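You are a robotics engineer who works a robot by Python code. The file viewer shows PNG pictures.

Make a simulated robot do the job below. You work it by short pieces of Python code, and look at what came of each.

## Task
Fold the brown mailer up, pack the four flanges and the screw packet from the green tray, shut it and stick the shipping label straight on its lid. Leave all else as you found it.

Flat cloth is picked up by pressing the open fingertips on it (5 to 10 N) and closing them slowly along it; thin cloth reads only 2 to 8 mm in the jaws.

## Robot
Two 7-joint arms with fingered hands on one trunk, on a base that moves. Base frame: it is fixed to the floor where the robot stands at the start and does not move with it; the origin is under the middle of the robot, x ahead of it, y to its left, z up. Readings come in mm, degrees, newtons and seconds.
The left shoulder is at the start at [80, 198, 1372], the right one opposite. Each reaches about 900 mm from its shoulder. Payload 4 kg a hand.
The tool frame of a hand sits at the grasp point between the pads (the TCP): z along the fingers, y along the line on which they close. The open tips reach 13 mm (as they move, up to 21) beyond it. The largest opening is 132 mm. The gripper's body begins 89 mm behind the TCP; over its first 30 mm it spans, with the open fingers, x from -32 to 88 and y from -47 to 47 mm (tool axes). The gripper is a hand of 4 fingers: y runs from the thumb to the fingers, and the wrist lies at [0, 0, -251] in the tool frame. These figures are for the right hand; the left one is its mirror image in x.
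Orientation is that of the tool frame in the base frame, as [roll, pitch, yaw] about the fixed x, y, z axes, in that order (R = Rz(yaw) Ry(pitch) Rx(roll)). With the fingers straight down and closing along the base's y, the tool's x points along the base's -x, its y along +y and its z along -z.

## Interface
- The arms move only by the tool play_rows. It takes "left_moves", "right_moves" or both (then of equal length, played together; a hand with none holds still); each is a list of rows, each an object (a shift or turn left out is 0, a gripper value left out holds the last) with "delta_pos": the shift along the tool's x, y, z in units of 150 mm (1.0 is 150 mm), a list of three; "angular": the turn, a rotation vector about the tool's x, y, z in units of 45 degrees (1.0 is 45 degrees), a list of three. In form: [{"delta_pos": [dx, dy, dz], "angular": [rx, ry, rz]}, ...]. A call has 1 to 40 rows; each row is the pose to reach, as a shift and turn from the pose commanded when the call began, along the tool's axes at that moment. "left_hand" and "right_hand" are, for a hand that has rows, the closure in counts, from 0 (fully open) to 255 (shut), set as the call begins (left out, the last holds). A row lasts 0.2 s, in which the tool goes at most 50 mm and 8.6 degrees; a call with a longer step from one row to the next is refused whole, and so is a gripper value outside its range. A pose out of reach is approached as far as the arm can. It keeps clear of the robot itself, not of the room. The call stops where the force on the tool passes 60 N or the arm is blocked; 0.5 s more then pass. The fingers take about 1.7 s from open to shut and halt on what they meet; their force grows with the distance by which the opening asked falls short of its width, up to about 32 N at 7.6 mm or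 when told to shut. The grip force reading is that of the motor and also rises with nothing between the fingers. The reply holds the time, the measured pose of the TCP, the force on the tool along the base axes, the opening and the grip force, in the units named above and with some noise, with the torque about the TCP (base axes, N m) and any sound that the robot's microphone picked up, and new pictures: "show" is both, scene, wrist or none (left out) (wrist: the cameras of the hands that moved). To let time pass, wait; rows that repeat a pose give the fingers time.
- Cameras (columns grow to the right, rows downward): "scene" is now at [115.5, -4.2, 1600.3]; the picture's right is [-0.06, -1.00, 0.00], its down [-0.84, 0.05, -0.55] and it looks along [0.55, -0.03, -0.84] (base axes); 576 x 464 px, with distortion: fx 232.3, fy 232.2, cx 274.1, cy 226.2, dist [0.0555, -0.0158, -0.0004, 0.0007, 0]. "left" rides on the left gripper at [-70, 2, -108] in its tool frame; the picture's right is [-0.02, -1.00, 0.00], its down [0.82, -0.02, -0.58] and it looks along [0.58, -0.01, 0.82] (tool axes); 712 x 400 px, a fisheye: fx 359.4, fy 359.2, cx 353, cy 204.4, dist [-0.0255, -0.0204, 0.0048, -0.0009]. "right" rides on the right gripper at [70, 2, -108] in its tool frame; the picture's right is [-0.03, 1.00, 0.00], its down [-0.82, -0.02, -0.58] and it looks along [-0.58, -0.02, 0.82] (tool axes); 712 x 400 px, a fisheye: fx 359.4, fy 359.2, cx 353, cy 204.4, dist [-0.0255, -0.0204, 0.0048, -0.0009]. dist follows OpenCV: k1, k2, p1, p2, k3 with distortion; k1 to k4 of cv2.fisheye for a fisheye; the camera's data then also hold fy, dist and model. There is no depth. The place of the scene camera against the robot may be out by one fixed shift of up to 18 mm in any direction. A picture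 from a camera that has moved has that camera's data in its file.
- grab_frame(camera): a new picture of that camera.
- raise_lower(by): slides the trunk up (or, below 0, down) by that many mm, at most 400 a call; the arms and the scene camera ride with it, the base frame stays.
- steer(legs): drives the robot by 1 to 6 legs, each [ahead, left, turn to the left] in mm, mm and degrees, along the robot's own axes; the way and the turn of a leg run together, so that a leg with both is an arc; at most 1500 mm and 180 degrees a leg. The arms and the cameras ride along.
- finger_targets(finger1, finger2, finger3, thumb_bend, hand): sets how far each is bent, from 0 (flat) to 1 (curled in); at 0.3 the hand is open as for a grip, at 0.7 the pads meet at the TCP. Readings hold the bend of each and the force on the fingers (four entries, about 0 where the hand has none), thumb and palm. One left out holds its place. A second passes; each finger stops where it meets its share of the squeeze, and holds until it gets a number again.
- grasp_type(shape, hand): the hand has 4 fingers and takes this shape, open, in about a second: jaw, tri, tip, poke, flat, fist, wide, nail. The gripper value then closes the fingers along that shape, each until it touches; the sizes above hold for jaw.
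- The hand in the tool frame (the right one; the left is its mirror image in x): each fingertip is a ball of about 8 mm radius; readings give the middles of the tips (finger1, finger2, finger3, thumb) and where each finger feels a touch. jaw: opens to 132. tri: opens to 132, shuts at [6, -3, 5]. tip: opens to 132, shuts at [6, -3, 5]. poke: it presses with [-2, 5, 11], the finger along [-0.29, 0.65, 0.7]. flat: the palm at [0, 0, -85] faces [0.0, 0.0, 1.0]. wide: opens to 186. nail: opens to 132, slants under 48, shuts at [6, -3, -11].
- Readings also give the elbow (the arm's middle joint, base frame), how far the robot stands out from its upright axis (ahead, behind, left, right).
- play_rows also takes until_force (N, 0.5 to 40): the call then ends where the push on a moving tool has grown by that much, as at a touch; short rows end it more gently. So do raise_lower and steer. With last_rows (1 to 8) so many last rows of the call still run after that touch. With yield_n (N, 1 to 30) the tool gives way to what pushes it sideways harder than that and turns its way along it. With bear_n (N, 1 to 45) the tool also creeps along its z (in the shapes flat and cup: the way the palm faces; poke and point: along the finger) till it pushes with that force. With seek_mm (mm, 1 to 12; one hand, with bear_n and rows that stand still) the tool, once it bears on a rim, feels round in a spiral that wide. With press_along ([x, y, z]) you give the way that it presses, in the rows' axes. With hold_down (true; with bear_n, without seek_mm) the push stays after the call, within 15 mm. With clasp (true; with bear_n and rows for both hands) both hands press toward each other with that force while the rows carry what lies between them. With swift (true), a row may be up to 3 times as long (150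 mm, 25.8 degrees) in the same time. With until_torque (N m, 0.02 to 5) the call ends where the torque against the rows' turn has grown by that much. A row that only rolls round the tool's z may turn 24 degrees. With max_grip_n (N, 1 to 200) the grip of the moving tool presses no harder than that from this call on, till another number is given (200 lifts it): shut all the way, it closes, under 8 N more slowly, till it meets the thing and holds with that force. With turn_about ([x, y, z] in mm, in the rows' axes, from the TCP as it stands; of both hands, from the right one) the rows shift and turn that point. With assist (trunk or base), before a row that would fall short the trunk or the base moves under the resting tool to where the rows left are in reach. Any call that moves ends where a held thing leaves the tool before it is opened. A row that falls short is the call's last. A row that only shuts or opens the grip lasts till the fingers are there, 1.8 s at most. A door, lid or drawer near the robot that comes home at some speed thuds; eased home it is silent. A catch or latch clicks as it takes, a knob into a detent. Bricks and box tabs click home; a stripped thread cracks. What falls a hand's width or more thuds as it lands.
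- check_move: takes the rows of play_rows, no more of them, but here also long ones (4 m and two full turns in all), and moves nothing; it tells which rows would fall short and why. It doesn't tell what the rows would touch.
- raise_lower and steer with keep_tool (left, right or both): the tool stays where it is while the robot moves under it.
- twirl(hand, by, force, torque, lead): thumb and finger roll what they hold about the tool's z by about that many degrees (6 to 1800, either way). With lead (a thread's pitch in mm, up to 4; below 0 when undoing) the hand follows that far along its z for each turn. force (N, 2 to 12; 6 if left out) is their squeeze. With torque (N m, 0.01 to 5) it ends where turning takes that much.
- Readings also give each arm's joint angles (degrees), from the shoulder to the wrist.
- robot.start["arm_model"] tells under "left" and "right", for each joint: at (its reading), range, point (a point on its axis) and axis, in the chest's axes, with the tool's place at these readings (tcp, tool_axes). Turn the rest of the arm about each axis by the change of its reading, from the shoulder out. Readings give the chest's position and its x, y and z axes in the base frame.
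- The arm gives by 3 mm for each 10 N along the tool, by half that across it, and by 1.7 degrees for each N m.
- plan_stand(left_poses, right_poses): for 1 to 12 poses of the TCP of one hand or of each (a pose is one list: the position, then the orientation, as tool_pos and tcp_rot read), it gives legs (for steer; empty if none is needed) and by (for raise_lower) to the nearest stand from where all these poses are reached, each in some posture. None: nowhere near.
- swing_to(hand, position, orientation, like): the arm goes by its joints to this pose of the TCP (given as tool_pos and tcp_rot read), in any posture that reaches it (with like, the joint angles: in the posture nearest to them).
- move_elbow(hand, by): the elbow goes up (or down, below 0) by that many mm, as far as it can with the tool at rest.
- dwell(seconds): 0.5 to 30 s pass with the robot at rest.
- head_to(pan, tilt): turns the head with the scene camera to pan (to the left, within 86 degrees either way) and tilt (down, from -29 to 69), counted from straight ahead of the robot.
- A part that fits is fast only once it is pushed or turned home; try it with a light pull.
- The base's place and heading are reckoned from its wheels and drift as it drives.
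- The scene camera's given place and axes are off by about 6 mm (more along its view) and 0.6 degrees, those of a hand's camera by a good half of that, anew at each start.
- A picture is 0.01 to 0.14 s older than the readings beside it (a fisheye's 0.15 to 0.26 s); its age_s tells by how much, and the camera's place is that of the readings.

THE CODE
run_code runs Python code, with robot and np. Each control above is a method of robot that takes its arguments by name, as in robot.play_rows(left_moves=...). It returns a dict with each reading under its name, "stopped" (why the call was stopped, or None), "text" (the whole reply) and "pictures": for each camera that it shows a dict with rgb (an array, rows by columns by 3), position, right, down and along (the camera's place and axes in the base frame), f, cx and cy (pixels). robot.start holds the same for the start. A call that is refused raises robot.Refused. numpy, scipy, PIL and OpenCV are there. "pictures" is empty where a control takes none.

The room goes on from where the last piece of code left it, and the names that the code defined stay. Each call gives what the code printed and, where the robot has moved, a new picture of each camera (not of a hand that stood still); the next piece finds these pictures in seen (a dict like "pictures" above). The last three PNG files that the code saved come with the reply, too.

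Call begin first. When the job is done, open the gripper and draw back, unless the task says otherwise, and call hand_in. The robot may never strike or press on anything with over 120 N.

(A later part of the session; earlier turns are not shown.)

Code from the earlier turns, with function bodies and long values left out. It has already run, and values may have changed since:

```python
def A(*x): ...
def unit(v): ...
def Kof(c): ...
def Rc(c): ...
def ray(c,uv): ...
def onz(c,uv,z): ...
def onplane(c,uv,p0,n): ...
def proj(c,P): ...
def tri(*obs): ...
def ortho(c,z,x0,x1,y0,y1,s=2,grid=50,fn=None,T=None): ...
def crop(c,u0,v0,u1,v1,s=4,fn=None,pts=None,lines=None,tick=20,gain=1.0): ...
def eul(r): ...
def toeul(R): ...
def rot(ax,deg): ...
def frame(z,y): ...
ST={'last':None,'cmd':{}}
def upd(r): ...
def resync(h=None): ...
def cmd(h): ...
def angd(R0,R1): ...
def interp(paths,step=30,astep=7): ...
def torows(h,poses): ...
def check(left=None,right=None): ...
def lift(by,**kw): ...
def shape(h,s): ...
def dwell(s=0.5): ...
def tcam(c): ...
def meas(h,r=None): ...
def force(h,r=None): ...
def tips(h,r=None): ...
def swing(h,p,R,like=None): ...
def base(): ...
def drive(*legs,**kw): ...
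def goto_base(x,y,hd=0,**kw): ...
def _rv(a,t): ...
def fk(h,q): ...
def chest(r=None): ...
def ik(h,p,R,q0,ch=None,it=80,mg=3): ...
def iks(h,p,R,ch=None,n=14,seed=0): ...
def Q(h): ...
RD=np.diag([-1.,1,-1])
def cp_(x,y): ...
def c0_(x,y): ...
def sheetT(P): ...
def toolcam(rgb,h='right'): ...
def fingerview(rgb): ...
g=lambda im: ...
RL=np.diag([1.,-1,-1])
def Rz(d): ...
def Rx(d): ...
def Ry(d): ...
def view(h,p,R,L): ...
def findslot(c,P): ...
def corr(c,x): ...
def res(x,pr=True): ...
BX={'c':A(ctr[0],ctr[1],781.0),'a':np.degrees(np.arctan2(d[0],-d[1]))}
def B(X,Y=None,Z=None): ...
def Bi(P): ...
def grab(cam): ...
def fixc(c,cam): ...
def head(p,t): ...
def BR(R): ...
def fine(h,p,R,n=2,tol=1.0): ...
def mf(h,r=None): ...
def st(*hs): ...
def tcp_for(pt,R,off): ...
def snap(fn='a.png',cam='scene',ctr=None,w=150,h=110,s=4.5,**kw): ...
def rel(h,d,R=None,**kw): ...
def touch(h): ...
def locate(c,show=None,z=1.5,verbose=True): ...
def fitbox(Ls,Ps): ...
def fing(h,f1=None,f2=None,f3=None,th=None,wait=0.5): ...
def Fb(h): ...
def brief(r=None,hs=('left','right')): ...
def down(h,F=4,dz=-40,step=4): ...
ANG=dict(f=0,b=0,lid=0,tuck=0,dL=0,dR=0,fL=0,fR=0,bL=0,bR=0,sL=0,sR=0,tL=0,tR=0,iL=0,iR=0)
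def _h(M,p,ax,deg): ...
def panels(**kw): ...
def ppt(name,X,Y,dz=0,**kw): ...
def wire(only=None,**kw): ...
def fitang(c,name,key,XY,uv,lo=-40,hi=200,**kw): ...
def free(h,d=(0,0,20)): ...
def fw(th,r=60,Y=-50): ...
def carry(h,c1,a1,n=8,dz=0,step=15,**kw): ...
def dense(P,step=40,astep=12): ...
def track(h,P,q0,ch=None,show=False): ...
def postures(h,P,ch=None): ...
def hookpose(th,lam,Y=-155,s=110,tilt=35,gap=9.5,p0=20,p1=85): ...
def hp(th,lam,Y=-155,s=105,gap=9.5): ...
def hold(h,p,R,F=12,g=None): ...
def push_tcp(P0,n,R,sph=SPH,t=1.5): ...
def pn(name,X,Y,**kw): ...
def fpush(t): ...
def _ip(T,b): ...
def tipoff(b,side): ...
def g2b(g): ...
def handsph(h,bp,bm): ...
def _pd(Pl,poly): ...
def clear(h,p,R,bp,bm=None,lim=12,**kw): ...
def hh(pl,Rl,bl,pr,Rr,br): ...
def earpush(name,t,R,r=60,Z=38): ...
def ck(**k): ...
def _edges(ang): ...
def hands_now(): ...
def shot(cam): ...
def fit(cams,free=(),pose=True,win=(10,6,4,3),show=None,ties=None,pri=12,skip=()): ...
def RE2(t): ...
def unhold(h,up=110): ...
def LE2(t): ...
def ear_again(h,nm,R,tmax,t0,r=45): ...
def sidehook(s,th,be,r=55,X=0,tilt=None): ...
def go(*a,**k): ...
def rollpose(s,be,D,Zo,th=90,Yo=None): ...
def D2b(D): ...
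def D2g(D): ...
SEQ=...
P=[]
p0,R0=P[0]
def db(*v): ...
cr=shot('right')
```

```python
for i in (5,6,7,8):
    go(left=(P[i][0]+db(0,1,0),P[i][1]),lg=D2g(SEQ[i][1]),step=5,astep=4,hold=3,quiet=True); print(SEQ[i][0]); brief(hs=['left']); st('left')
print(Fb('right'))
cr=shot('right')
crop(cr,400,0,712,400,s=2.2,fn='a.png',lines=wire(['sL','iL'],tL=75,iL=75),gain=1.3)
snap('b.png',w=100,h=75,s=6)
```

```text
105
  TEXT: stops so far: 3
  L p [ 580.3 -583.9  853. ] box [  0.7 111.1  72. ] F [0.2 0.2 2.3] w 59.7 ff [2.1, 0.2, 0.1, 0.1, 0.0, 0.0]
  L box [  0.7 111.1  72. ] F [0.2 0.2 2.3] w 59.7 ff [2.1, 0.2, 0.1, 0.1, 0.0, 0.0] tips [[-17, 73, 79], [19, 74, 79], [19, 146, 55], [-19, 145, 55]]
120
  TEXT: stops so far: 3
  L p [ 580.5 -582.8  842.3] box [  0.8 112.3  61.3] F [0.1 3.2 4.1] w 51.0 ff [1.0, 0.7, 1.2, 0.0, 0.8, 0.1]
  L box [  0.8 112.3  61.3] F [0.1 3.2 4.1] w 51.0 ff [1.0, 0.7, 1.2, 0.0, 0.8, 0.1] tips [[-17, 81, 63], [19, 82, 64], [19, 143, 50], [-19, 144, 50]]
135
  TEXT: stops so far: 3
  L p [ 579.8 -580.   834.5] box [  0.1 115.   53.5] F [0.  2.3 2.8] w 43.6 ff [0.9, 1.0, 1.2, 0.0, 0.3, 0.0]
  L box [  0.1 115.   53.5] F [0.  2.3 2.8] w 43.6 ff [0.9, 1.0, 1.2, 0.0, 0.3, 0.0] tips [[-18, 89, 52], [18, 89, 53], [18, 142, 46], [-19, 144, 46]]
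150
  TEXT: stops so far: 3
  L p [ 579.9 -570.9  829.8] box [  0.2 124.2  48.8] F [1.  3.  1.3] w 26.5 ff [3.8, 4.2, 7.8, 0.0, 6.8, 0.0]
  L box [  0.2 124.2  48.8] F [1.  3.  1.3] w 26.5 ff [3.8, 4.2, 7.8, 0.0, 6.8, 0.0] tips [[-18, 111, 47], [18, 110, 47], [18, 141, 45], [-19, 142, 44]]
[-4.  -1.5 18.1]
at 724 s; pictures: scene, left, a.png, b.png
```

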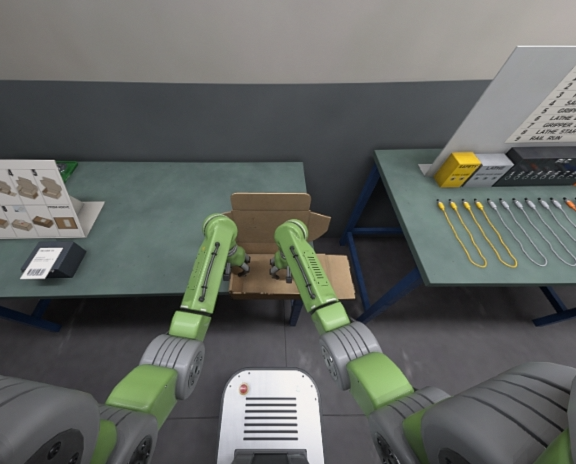

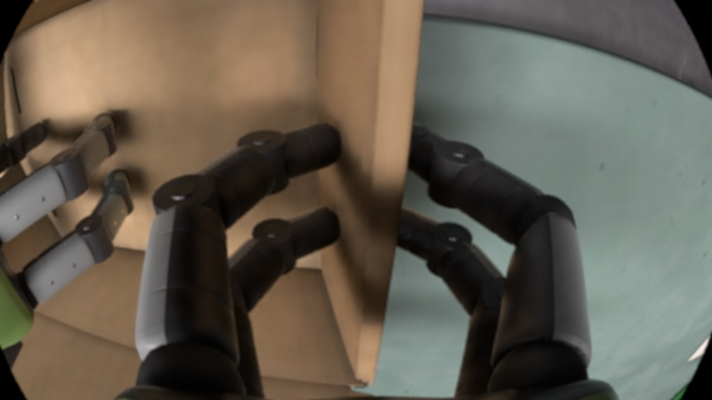

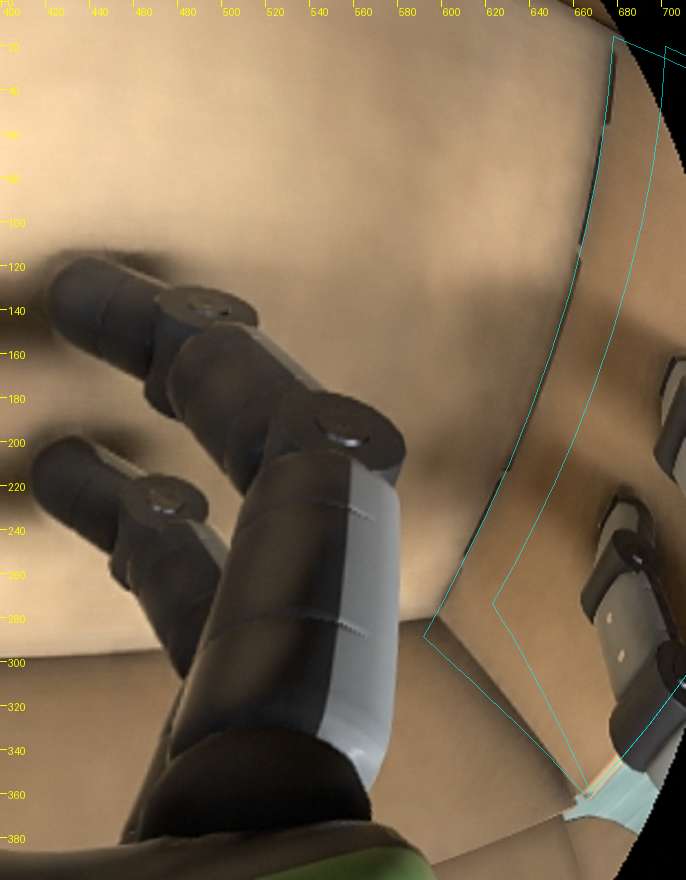

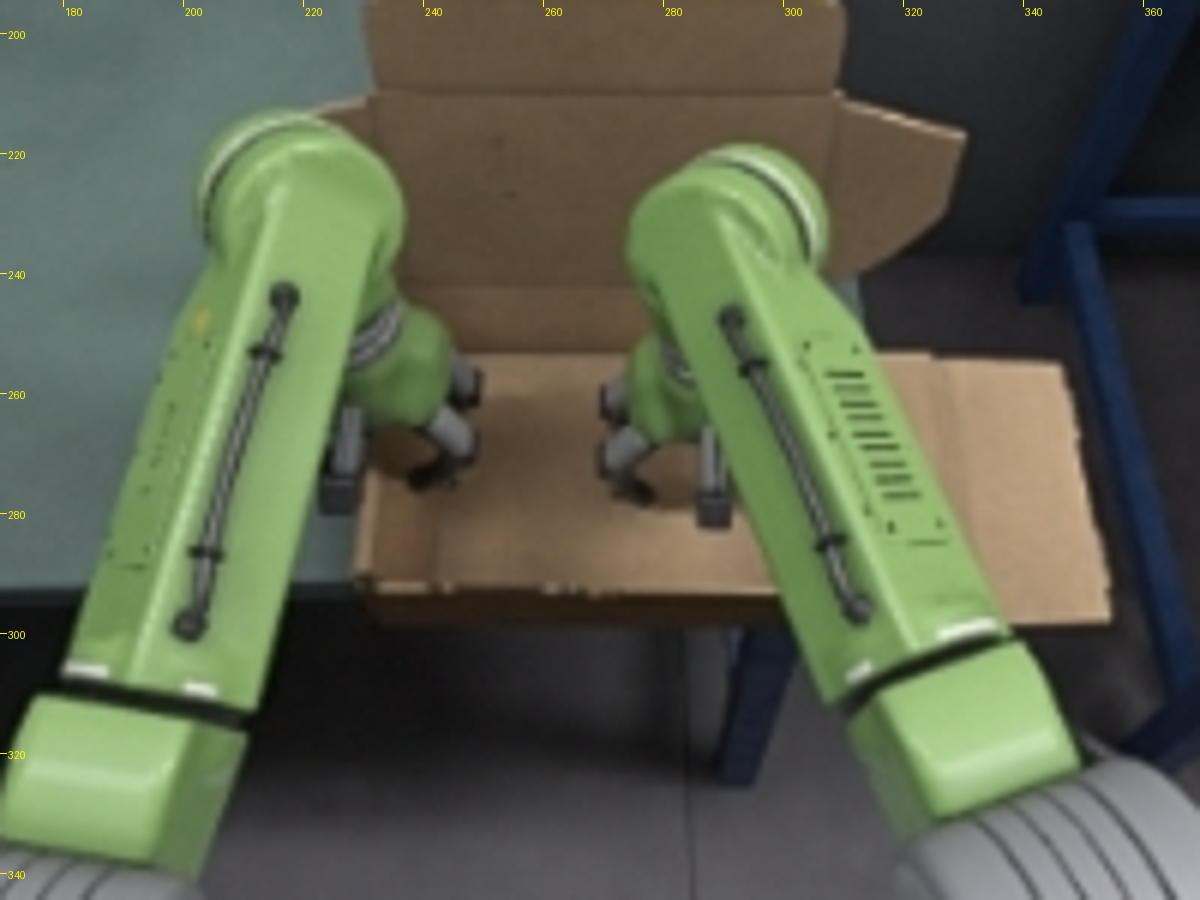

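```python
RV=BR(RL)
for g,Y,Z in ((215,127,42),(236,129,38),(255,130,36)):
    go(left=(B(0,Y,Z),RV),lg=g,step=3,astep=3,hold=4,quiet=True); print(g); brief(hs=['left']); st('left')
    if 'click' in ST['last']['text']: break
cr=shot('right')
crop(cr,400,0,712,400,s=2.2,fn='a.png',lines=wire(['sL','iL'],tL=90,iL=90),gain=1.3)
```

```text
215
  TEXT: stops so far: 3
  L p [ 580.3 -569.2  829.9] box [  0.5 125.8  48.9] F [-3.  -3.4 13.1] w 23.6 ff [11.8, 11.9, 9.0, 0.0, 8.4, 0.1]
  L box [  0.5 125.8  48.9] F [-3.  -3.4 13.1] w 23.6 ff [11.8, 11.9, 9.0, 0.0, 8.4, 0.1] tips [[-18, 111, 46], [19, 111, 47], [19, 142, 45], [-19, 142, 45]]
236
  TEXT: stops so far: 3
  L p [ 581.2 -567.4  828.4] box [  1.5 127.6  47.4] F [-5.1 -2.4 19.5] w 24.1 ff [29.2, 28.6, 25.7, 0.0, 26.3, 0.1]
  L box [  1.5 127.6  47.4] F [-5.1 -2.4 19.5] w 24.1 ff [29.2, 28.6, 25.7, 0.0, 26.3, 0.1] tips [[-16, 114, 45], [20, 113, 46], [20, 143, 44], [-17, 142, 43]]
255
  TEXT: stops so far: 3
  L p [ 581.3 -567.3  828.3] box [  1.6 127.7  47.3] F [-6.6 -4.2 23.3] w 24.1 ff [31.1, 29.7, 25.8, 0.1, 26.3, 0.0]
  L box [  1.6 127.7  47.3] F [-6.6 -4.3 23.3] w 24.1 ff [31.1, 29.7, 25.8, 0.1, 26.3, 0.0] tips [[-16, 114, 45], [20, 113, 46], [20, 143, 44], [-17, 142, 43]]
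at 729 s; pictures: scene, left, a.png
```

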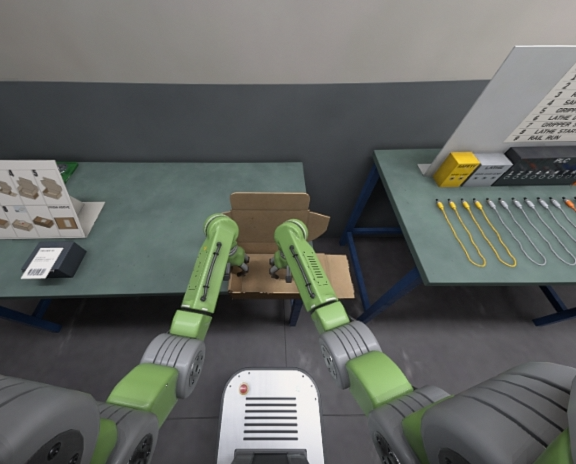

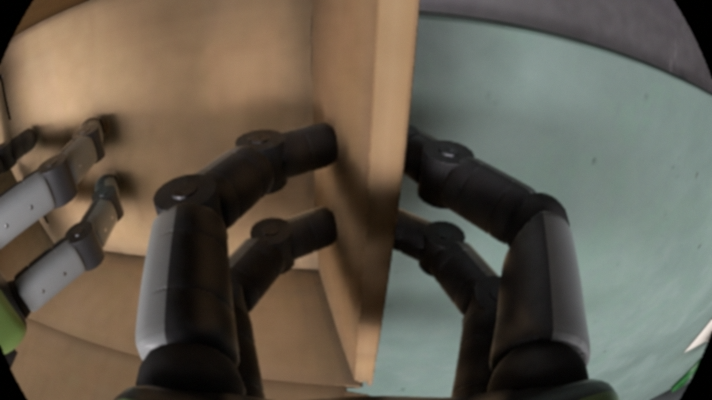

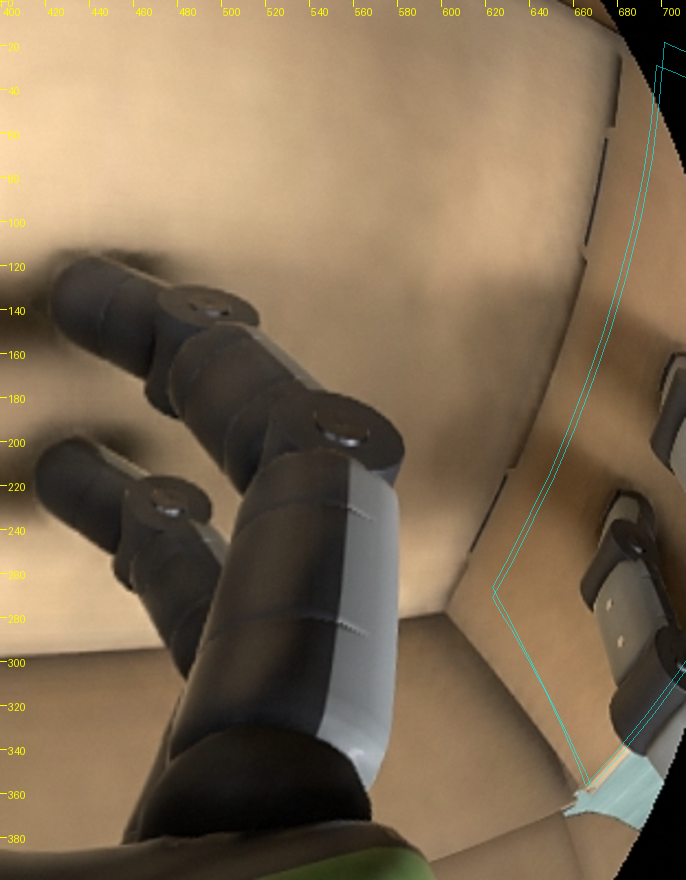

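```python
go(left=(B(0,128,47),RV),step=4,hold=3,quiet=True); brief(hs=['left']); st('left')
for t in (3,6,9):
    R=BR(Rx(-t)@RL)
    go(left=(tcp_for(B(0,142.5,43.5),R,A(0,-14,4)),R),step=3,astep=2,hold=4,quiet=True); print(t); brief(hs=['left']); st('left')
    if 'click' in ST['last']['text']: break
cr=shot('right')
crop(cr,400,0,712,400,s=2.2,fn='a.png',lines=wire(['sL','iL'],tL=90,iL=90),gain=1.3)
```

```text
TEXT: stops so far: 3
  L p [ 580.5 -565.6  827.1] box [  0.8 129.4  46.1] F [-1.3  1.3  0.1] w 21.0 ff [21.8, 22.0, 23.3, 0.0, 22.2, 0.1]
  L box [  0.8 129.4  46.1] F [-1.3  1.3  0.1] w 21.0 ff [21.8, 22.0, 23.3, 0.0, 22.2, 0.1] tips [[-17, 123, 46], [19, 123, 46], [18, 140, 44], [-18, 141, 44]]
3
  TEXT: stops so far: 3
  L p [ 581.4 -565.   828.7] box [  1.7 130.   47.7] F [ 0.2  2.1 -0.4] w 20.6 ff [21.0, 21.6, 23.1, 0.0, 21.8, 0.0]
  L box [  1.7 130.   47.7] F [ 0.2  2.1 -0.4] w 20.6 ff [21.0, 21.6, 23.1, 0.0, 21.8, 0.0] tips [[-16, 124, 48], [20, 123, 48], [19, 141, 45], [-17, 141, 45]]
6
  TEXT: stops so far: 3
  L p [ 581.1 -564.6  829.1] box [  1.3 130.5  48.1] F [ 1.4  1.3 -0.2] w 20.3 ff [21.1, 21.3, 22.9, 0.1, 21.1, 0.1]
  L box [  1.3 130.5  48.1] F [ 1.4  1.3 -0.2] w 20.3 ff [21.1, 21.3, 22.9, 0.1, 21.1, 0.1] tips [[-17, 122, 48], [19, 122, 48], [19, 141, 45], [-18, 141, 46]]
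9
  TEXT: stops so far: 3
  L p [ 582.  -564.6  829.4] box [  2.2 130.5  48.4] F [ 0.5  2.4 -0. ] w 20.0 ff [20.8, 21.5, 23.6, 0.0, 21.2, 0.0]
  L box [  2.2 130.5  48.4] F [ 0.5  2.4 -0. ] w 20.0 ff [20.8, 21.5, 23.6, 0.0, 21.2, 0.0] tips [[-16, 122, 49], [20, 122, 49], [20, 141, 44], [-16, 142, 45]]
at 734 s; pictures: scene, left, a.png
```

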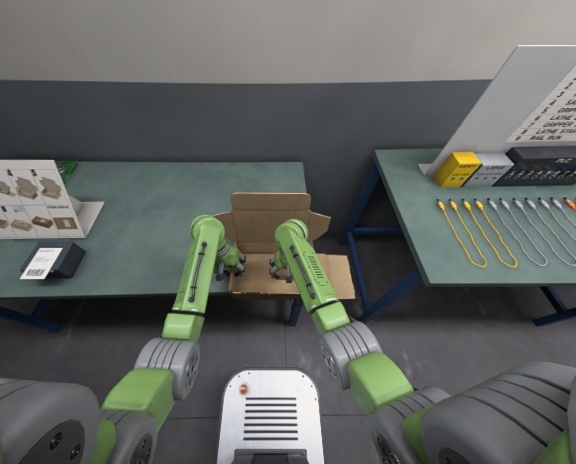

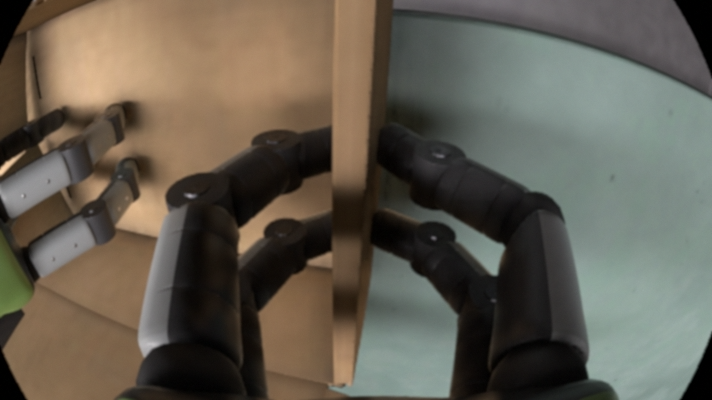

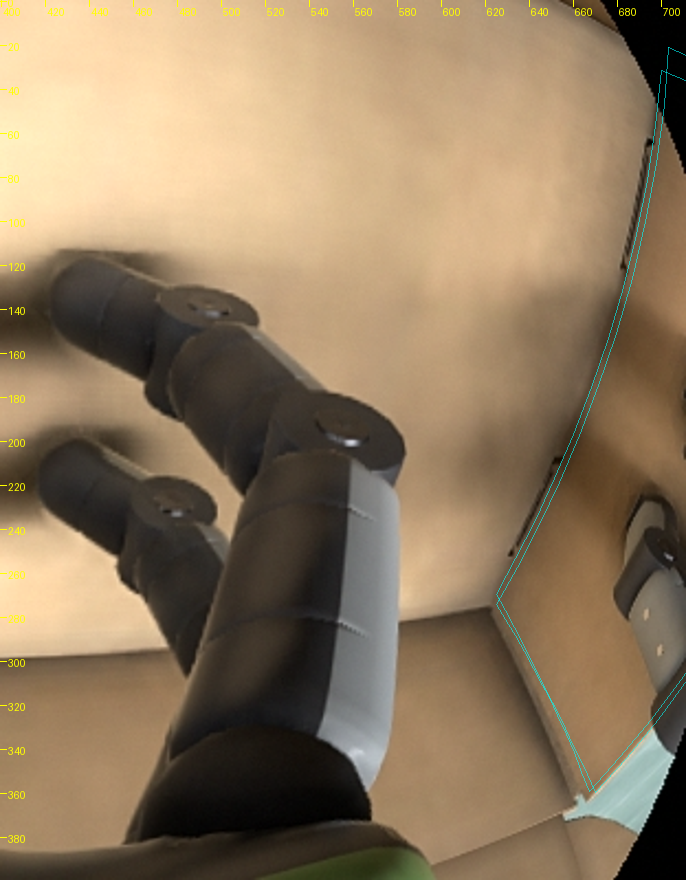

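```python
print([k for k in ST['last'].keys() if not k.startswith(('left','right'))])
go(left=(B(0,131,47),RV),step=3,astep=2,hold=3,quiet=True); brief(hs=['left']); st('left')
go(left=(None,None),max_grip_n=8,hold=5,quiet=True); brief(hs=['left']); st('left')
for g in (235,222,205):
    go(lg=g,hold=5,quiet=True); brief(hs=['left']); st('left')
cr=shot('right')
crop(cr,400,0,712,400,s=2.2,fn='a.png',lines=wire(['sL','iL'],tL=90,iL=90),gain=1.3)
```

```text
['stopped', 'text', 'time', 'trunk travel left (down, up)', 'robot x, y, heading', 'stands out', 'chest position', 'chest axes', 'head pan, tilt', 'stops so far', 'pictures']
  TEXT: stops so far: 3
  L p [ 581.1 -564.7  827.8] box [  1.3 130.4  46.8] F [-0.4 -2.1  0.1] w 19.9 ff [22.7, 24.6, 23.8, 0.1, 21.2, 0.0]
  L box [  1.3 130.4  46.8] F [-0.4 -2.1  0.1] w 19.9 ff [22.7, 24.6, 23.8, 0.1, 21.2, 0.0] tips [[-17, 122, 46], [19, 123, 47], [19, 141, 44], [-18, 141, 45]]
  TEXT: heard: click, click | stops so far: 3
  L p [ 581.9 -564.1  828.5] box [  2.1 131.   47.5] F [-0.2 -1.   1. ] w 19.5 ff [1.5, 2.7, 2.9, 0.0, 1.0, 0.0]
  L box [  2.1 131.   47.5] F [-0.2 -1.   1. ] w 19.5 ff [1.5, 2.7, 2.9, 0.0, 1.0, 0.0] tips [[-15, 121, 45], [20, 121, 45], [21, 144, 46], [-17, 144, 45]]
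  TEXT: stops so far: 3
  L p [ 581.9 -564.1  828.8] box [  2.1 131.   47.8] F [0.1 0.1 1.5] w 17.5 ff [3.2, 3.7, 4.3, 0.0, 2.8, 0.1]
  L box [  2.1 131.   47.8] F [0.1 0.1 1.5] w 17.5 ff [3.2, 3.7, 4.3, 0.0, 2.8, 0.1] tips [[-15, 121, 45], [20, 121, 46], [20, 142, 45], [-17, 142, 45]]
  TEXT: stops so far: 3
  L p [ 581.9 -564.   828.5] box [  2.1 131.1  47.5] F [0.1 0.2 2.2] w 17.0 ff [1.3, 1.7, 1.4, 0.1, 1.8, 0.1]
  L box [  2.1 131.1  47.5] F [0.1 0.2 2.2] w 17.0 ff [1.3, 1.7, 1.4, 0.1, 1.8, 0.1] tips [[-16, 119, 46], [21, 121, 44], [20, 144, 44], [-17, 143, 44]]
  TEXT: stops so far: 3
  L p [ 581.9 -564.1  828. ] box [  2.1 131.   47. ] F [0.  0.  0.4] w 26.1 ff [0.0, 0.1, 0.0, 0.0, 0.0, 0.1]
  L box [  2.1 131.   47. ] F [0.  0.  0.4] w 26.1 ff [0.0, 0.1, 0.0, 0.0, 0.0, 0.1] tips [[-15, 111, 42], [20, 112, 42], [20, 150, 42], [-16, 152, 42]]
at 743 s; pictures: scene, left, a.png
```

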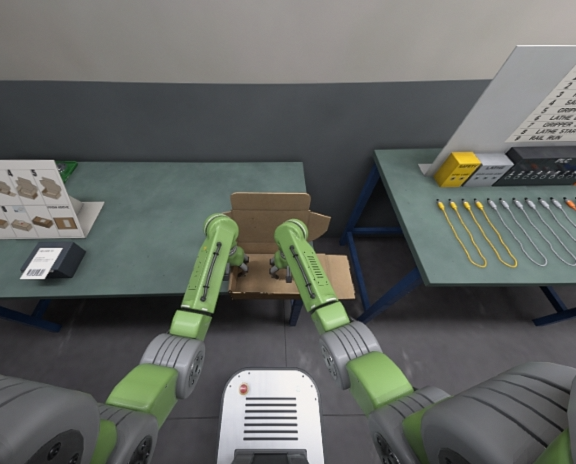

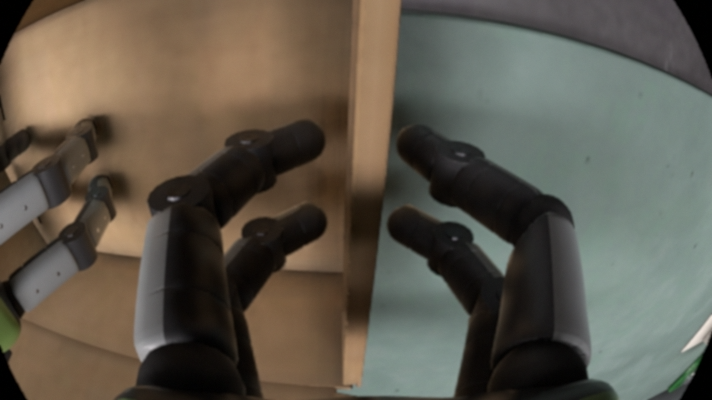

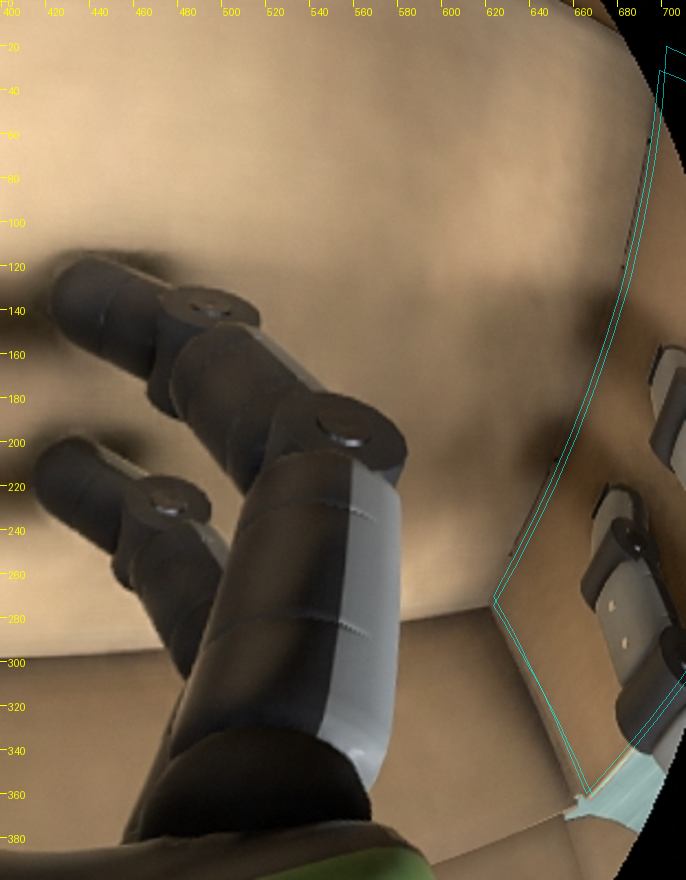

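```python
ANG.update(sL=90,tL=90,iL=90,fL=90,bL=90,f=88,b=88)
go(lg=150,hold=4,quiet=True,max_grip_n=200)
resync('left'); rel('left',(0,0,75),quiet=True)
unhold('right',115)
go(right=(B(-20,-260,125),BR(Rx(25)@RD)),rg=0,quiet=True,hold=3)
go(left=(B(0,58,125),BR(RL)),quiet=True)
hold('left',B(3,55,15),BR(RL),18,g=150)
fit([shot('right'),shot('scene')],free=('f','b','lid','fR','bR'),show=['a.png','b.png'])
for i in range(2): fing('right',0.03,0.03,0.77,0.77)
P=[sidehook(-1,0,0,r=125)[0]+db(0,0,60),sidehook(-1,0,0,r=125)[0]+db(0,0,-12),sidehook(-1,0,0,r=55)[0]+db(0,0,-12)]
P=[(p,sidehook(-1,0,0)[1]) for p in P]+[sidehook(-1,15,14),sidehook(-1,45,14),sidehook(-1,89,16)]
for (p,R),(th,be) in zip(P,[(0,0),(0,0),(0,0),(15,14),(45,14),(89,16)]):
    print(Bi(p).round(),clear('right',p,R,0.03,0.77,sR=th,tR=be/2,iR=be/2),hh(*meas('left'),(.53,.53),p,R,(.03,.77)))
ck(right=P)
```

```text
!! off right 9.8 0.4
  TEXT: stops so far: 3
  L p [ 583.4 -639.3  796.4] box [ 4.  55.7 15.4] F [-3.3  0.8 16.1] w 54.2 ff [9.6, 3.3, 6.2, 0.0, 0.0, 0.0]
fit [ 578.8 -696. ] 0.04 {'f': np.float64(86.7), 'b': np.float64(86.3), 'lid': np.float64(0.4), 'fR': np.float64(78.9), 'bR': np.float64(85.6)} n 496 med 0.66
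  tips [[17.4, 100.6, -11.4], [-18.0, 96.4, -7.4], [-17.0, -23.9, 10.8], [18.2, -10.1, 9.7]] [0.04, 0.08, 0.58, 0.77]
  tips [[17.4, 100.6, -11.4], [-18.3, 100.2, -10.4], [-17.8, -0.7, 0.4], [18.3, 4.4, -2.8]] [0.03, 0.03, 0.75, 0.76]
[   0. -344.   46.] {} (268, 'palm', 'f+tip')
[   0. -344.  -26.] {'table': (-30, 'f-d')} (264, 'f+m', 'f+tip')
[  -0. -274.  -26.] {'iR': (10, 'f-m'), 'table': (-30, 'f-d')} (194, 'f+m', 'f+tip')
[   0. -268.   37.] {'iR': (0, 'f-tip')} (198, 'palm', 'f+tip')
[   0. -229.   98.] {'iR': (0, 'f-tip')} (153, 'wrist', 'f+tip')
[  -0. -129.  136.] {'iR': (0, 'f-tip')} (47, 'wrist', 'f+tip')
['every row is in reach']
at 762 s; pictures: scene, right, left, a.png, b.png
```

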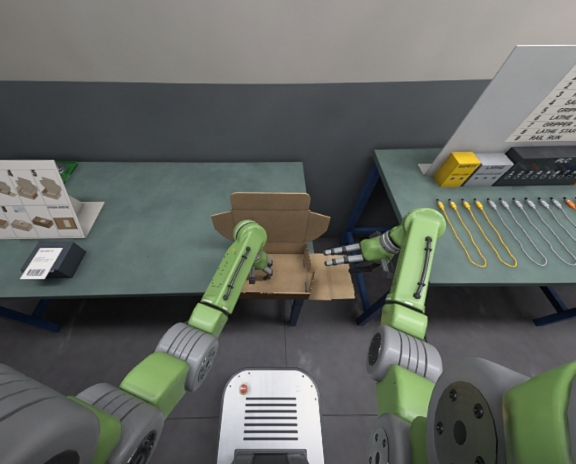

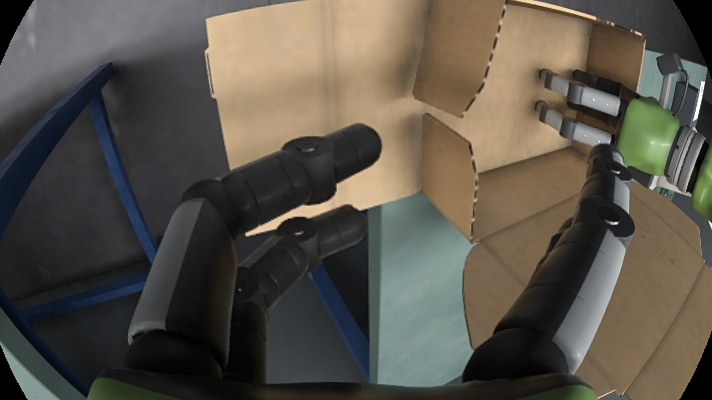

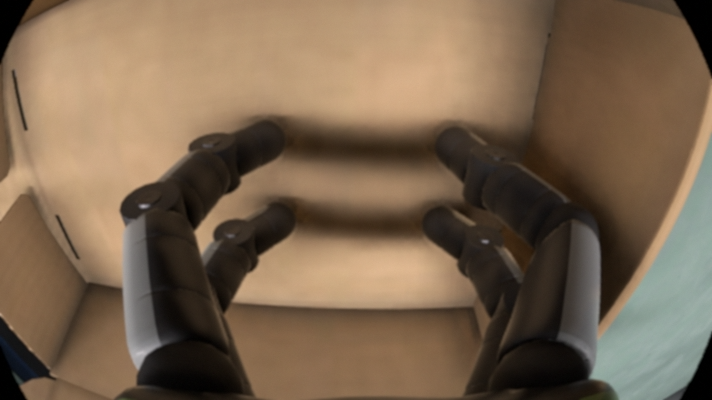

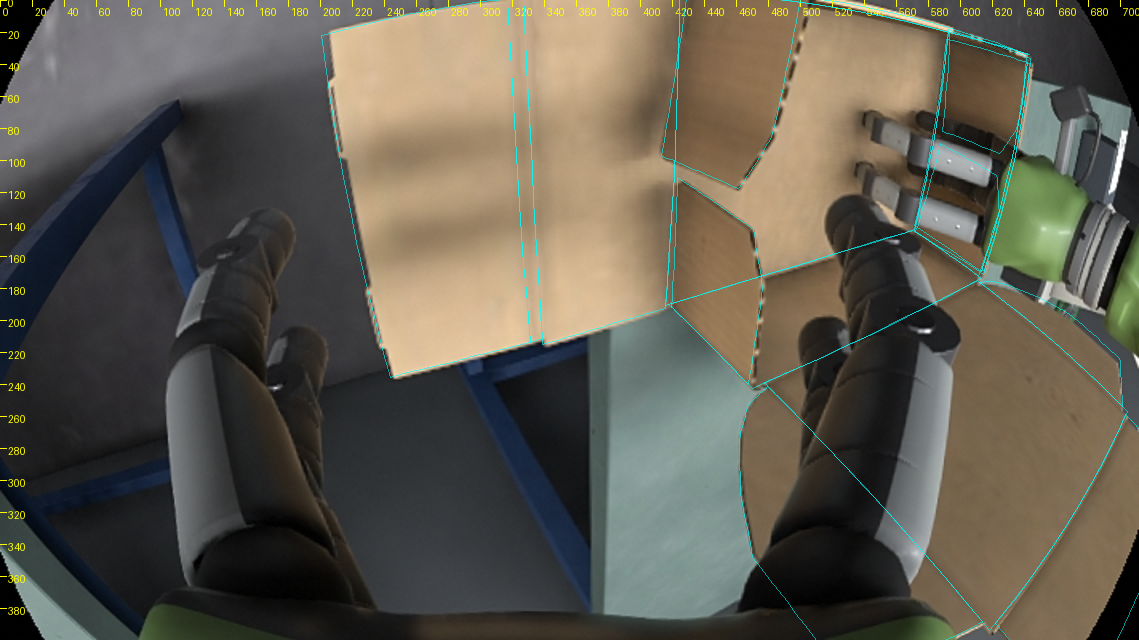

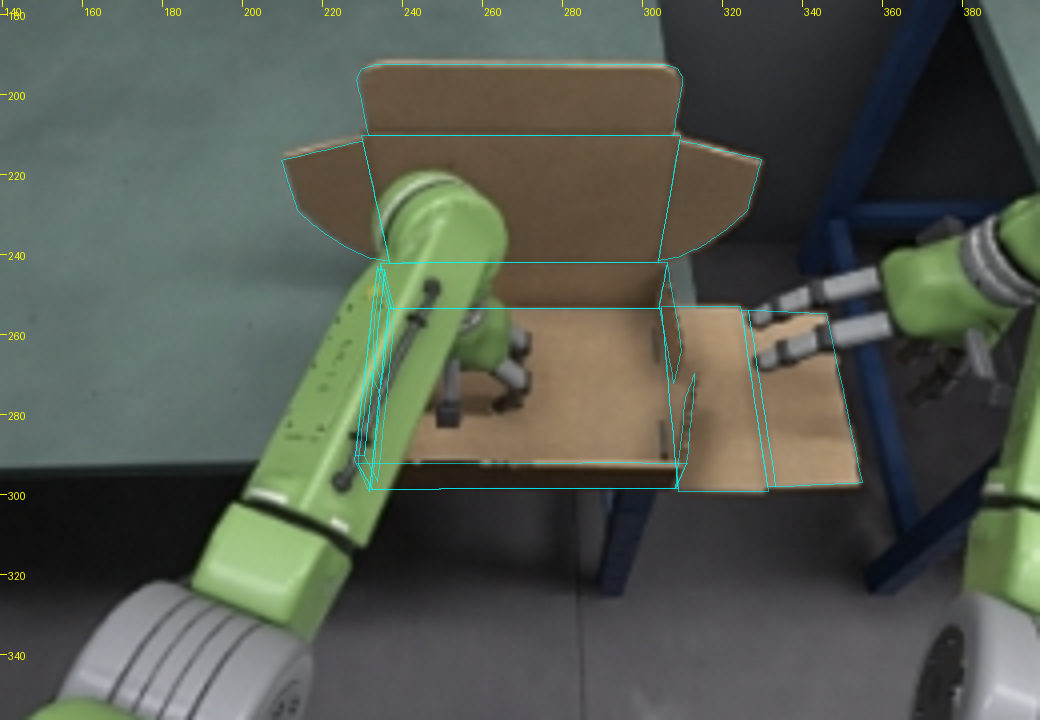

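```python
go(right=P[:3],step=20,quiet=True); 
for th,be in ((5,6),(15,14),(30,14),(45,14),(60,14),(78,14),(89,16)):
    go(right=sidehook(-1,th,be),step=12,hold=3,quiet=True); print(th,Fb('right'),ST['last']['right_finger forces'],'L',Fb('left'))
go(right=[sidehook(-1,75,8),sidehook(-1,60,0),sidehook(-1,45,0)],step=12,quiet=True)
rel('right',(0,-50,30),quiet=True)
shape('right','jaw'); go(rg=141,hold=8,quiet=True,max_grip_n=200)
ANG.update(sR=55,tR=2,iR=2,fR=86,bR=87)
fit([shot('right'),shot('scene')],free=('sR','tR','fR','bR'),ties={'tR':['iR']},show=['a.png','b.png'])
```

```text
5 [ 0.6  0.3 -0.5] [0.0, 0.0, 0.5, 0.0, 0.0, 0.0] L [-3.8  1.7 18.7]
15 [-0.2 -0.8 -0.6] [0.0, 0.0, 1.0, 0.0, 0.0, 0.0] L [-3.9  1.7 18.6]
30 [-0.1 -0.7 -1.3] [0.0, 0.1, 0.1, 0.0, 1.9, 0.1] L [-3.6  2.1 18.6]
45 [-0.1 -0.9 -1. ] [0.0, 0.0, 0.1, 0.0, 1.0, 0.0] L [-3.   1.5 18.7]
60 [ 0.1 -1.  -0.5] [0.1, 0.0, 0.4, 0.1, 0.6, 0.0] L [-3.3  0.8 18.6]
78 [-0.1 -0.8  0. ] [0.0, 0.0, 0.0, 0.1, 0.9, 0.1] L [-2.6  0.6 18.4]
89 [-0.1 -0.8  0.1] [0.0, 0.0, 0.9, 0.0, 0.1, 0.1] L [-2.3  0.4 17.6]
fit [ 580.7 -694.4] -0.93 {'sR': np.float64(56.6), 'tR': np.float64(-0.5), 'fR': np.float64(91.7), 'bR': np.float64(89.2)} n 399 med 0.58
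at 786 s; pictures: scene, right, a.png, b.png
```

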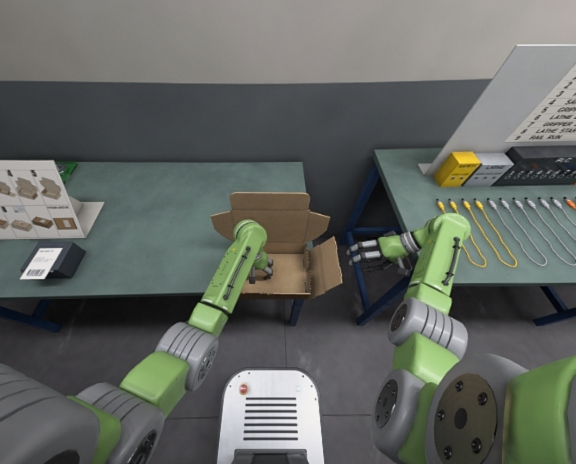

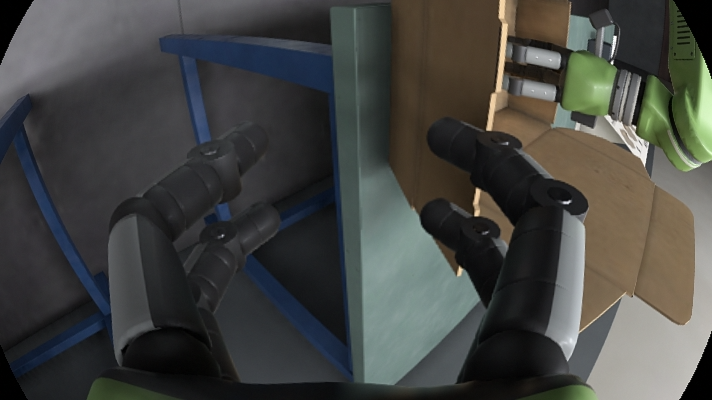

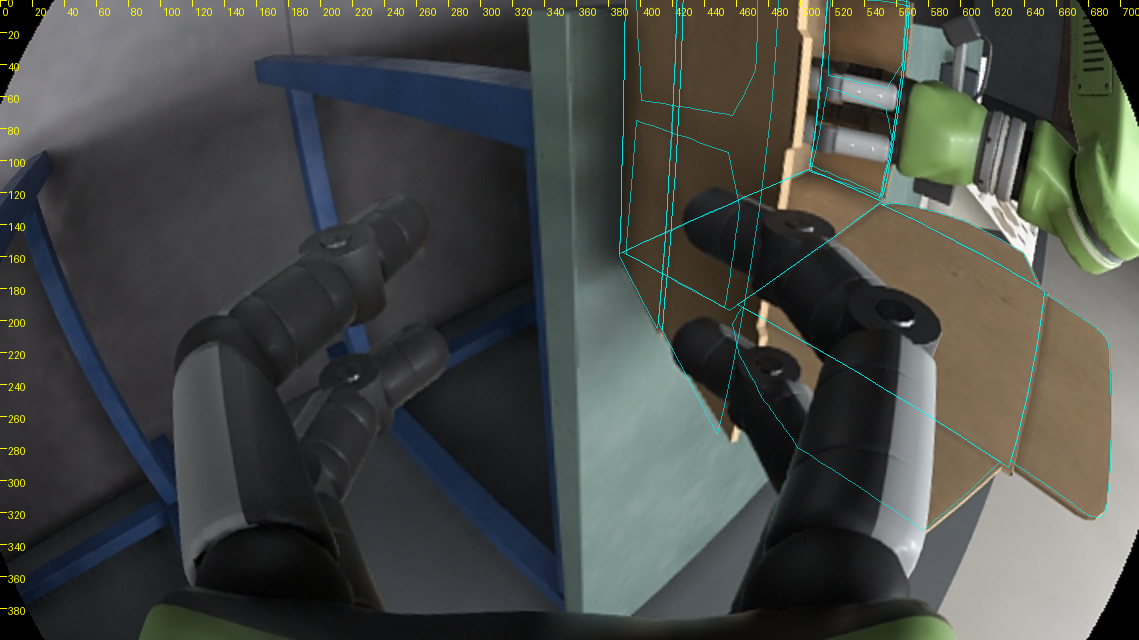

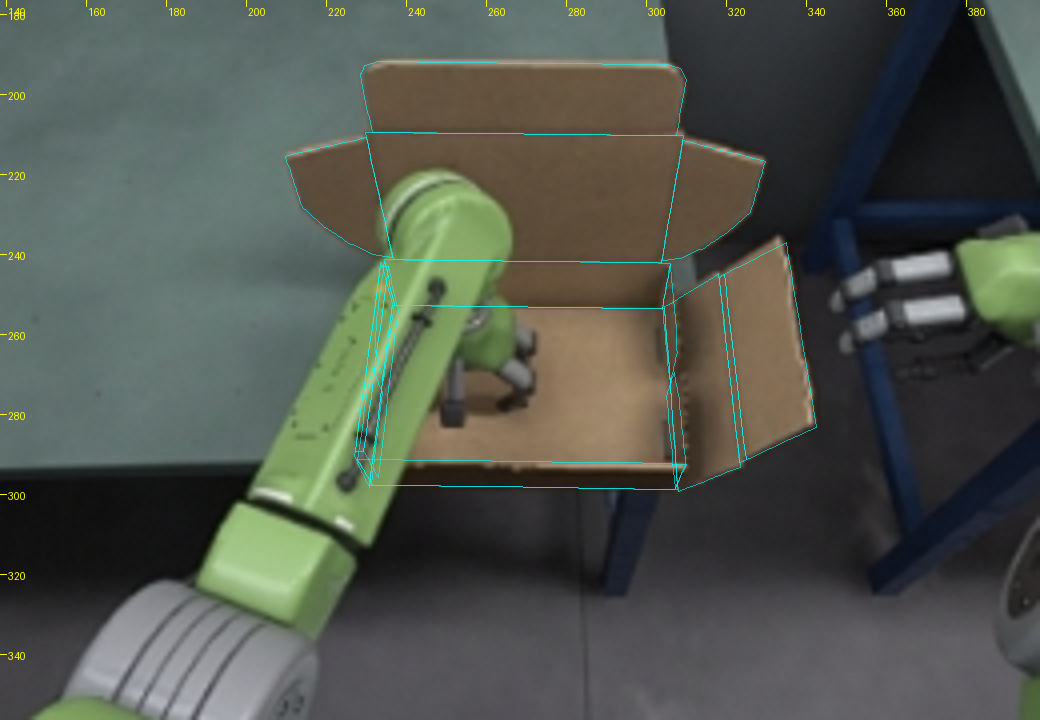

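```python
BX['c']=A(579.7,-695,781); BX['a']=-0.45
P=[rollpose(-1,be,D,Zo)[:2] for be,D,Zo in SEQ]
p0,R0=P[0]
assert ck(right=[(p0+db(0,-120,-26),R0),(p0+db(0,-95,-26),R0)]+P)
go(right=(p0+db(0,-120,-26),R0),quiet=True,hold=1)
go(right=[(p0+db(0,-95,-26),R0),(p0+db(0,-60,-12),R0),(p0+db(0,-30,-3),R0),(p0+db(0,-3,0),R0)],step=10,hold=3,quiet=True); st('right')
for i in (1,2,3,4):
    go(right=(P[i][0]+db(0,-1,0),P[i][1]),step=6,astep=4,hold=3,quiet=True); print(SEQ[i][0]); st('right')
print(Fb('left'))
cl=shot('left')
crop(cl,0,0,312,400,s=2.2,fn='a.png',gain=1.3)
snap('b.png',w=100,h=75,s=6)
```

```text
['every row is in reach']
  R box [   1.7 -133.1   99.6] F [ 0.3 -1.9  0.5] w 59.5 ff [2.3, 0.0, 0.0, 0.0, 0.0, 0.0] tips [[-16, -114, 133], [19, -114, 133], [19, -142, 62], [-18, -143, 63]]
45
  R box [   2.2 -125.1   98. ] F [-0.1 -2.9  1.5] w 58.9 ff [0.0, 2.7, 0.3, 0.0, 0.6, 0.0] tips [[-15, -100, 127], [20, -101, 127], [20, -141, 63], [-17, -141, 64]]
60
  R box [   1.4 -118.6   94.5] F [-0.  -2.3  1.5] w 59.8 ff [0.0, 2.3, 0.1, 0.0, 0.2, 0.0] tips [[-16, -88, 119], [19, -88, 119], [19, -141, 63], [-17, -141, 64]]
75
  R box [   3.  -114.3   88.3] F [-0.2 -2.4  2.1] w 59.8 ff [1.8, 0.0, 0.3, 0.0, 0.4, 0.1] tips [[-15, -83, 107], [21, -80, 107], [21, -141, 61], [-16, -141, 62]]
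90
  R box [   1.1 -109.7   81.5] F [-0.6 -1.6  2.1] w 60.3 ff [0.6, 1.1, 0.4, 0.0, 0.5, 0.0] tips [[-17, -73, 94], [19, -73, 94], [19, -141, 59], [-18, -140, 60]]
[-1.1  0.9 17.4]
at 798 s; pictures: scene, right, a.png, b.png
```

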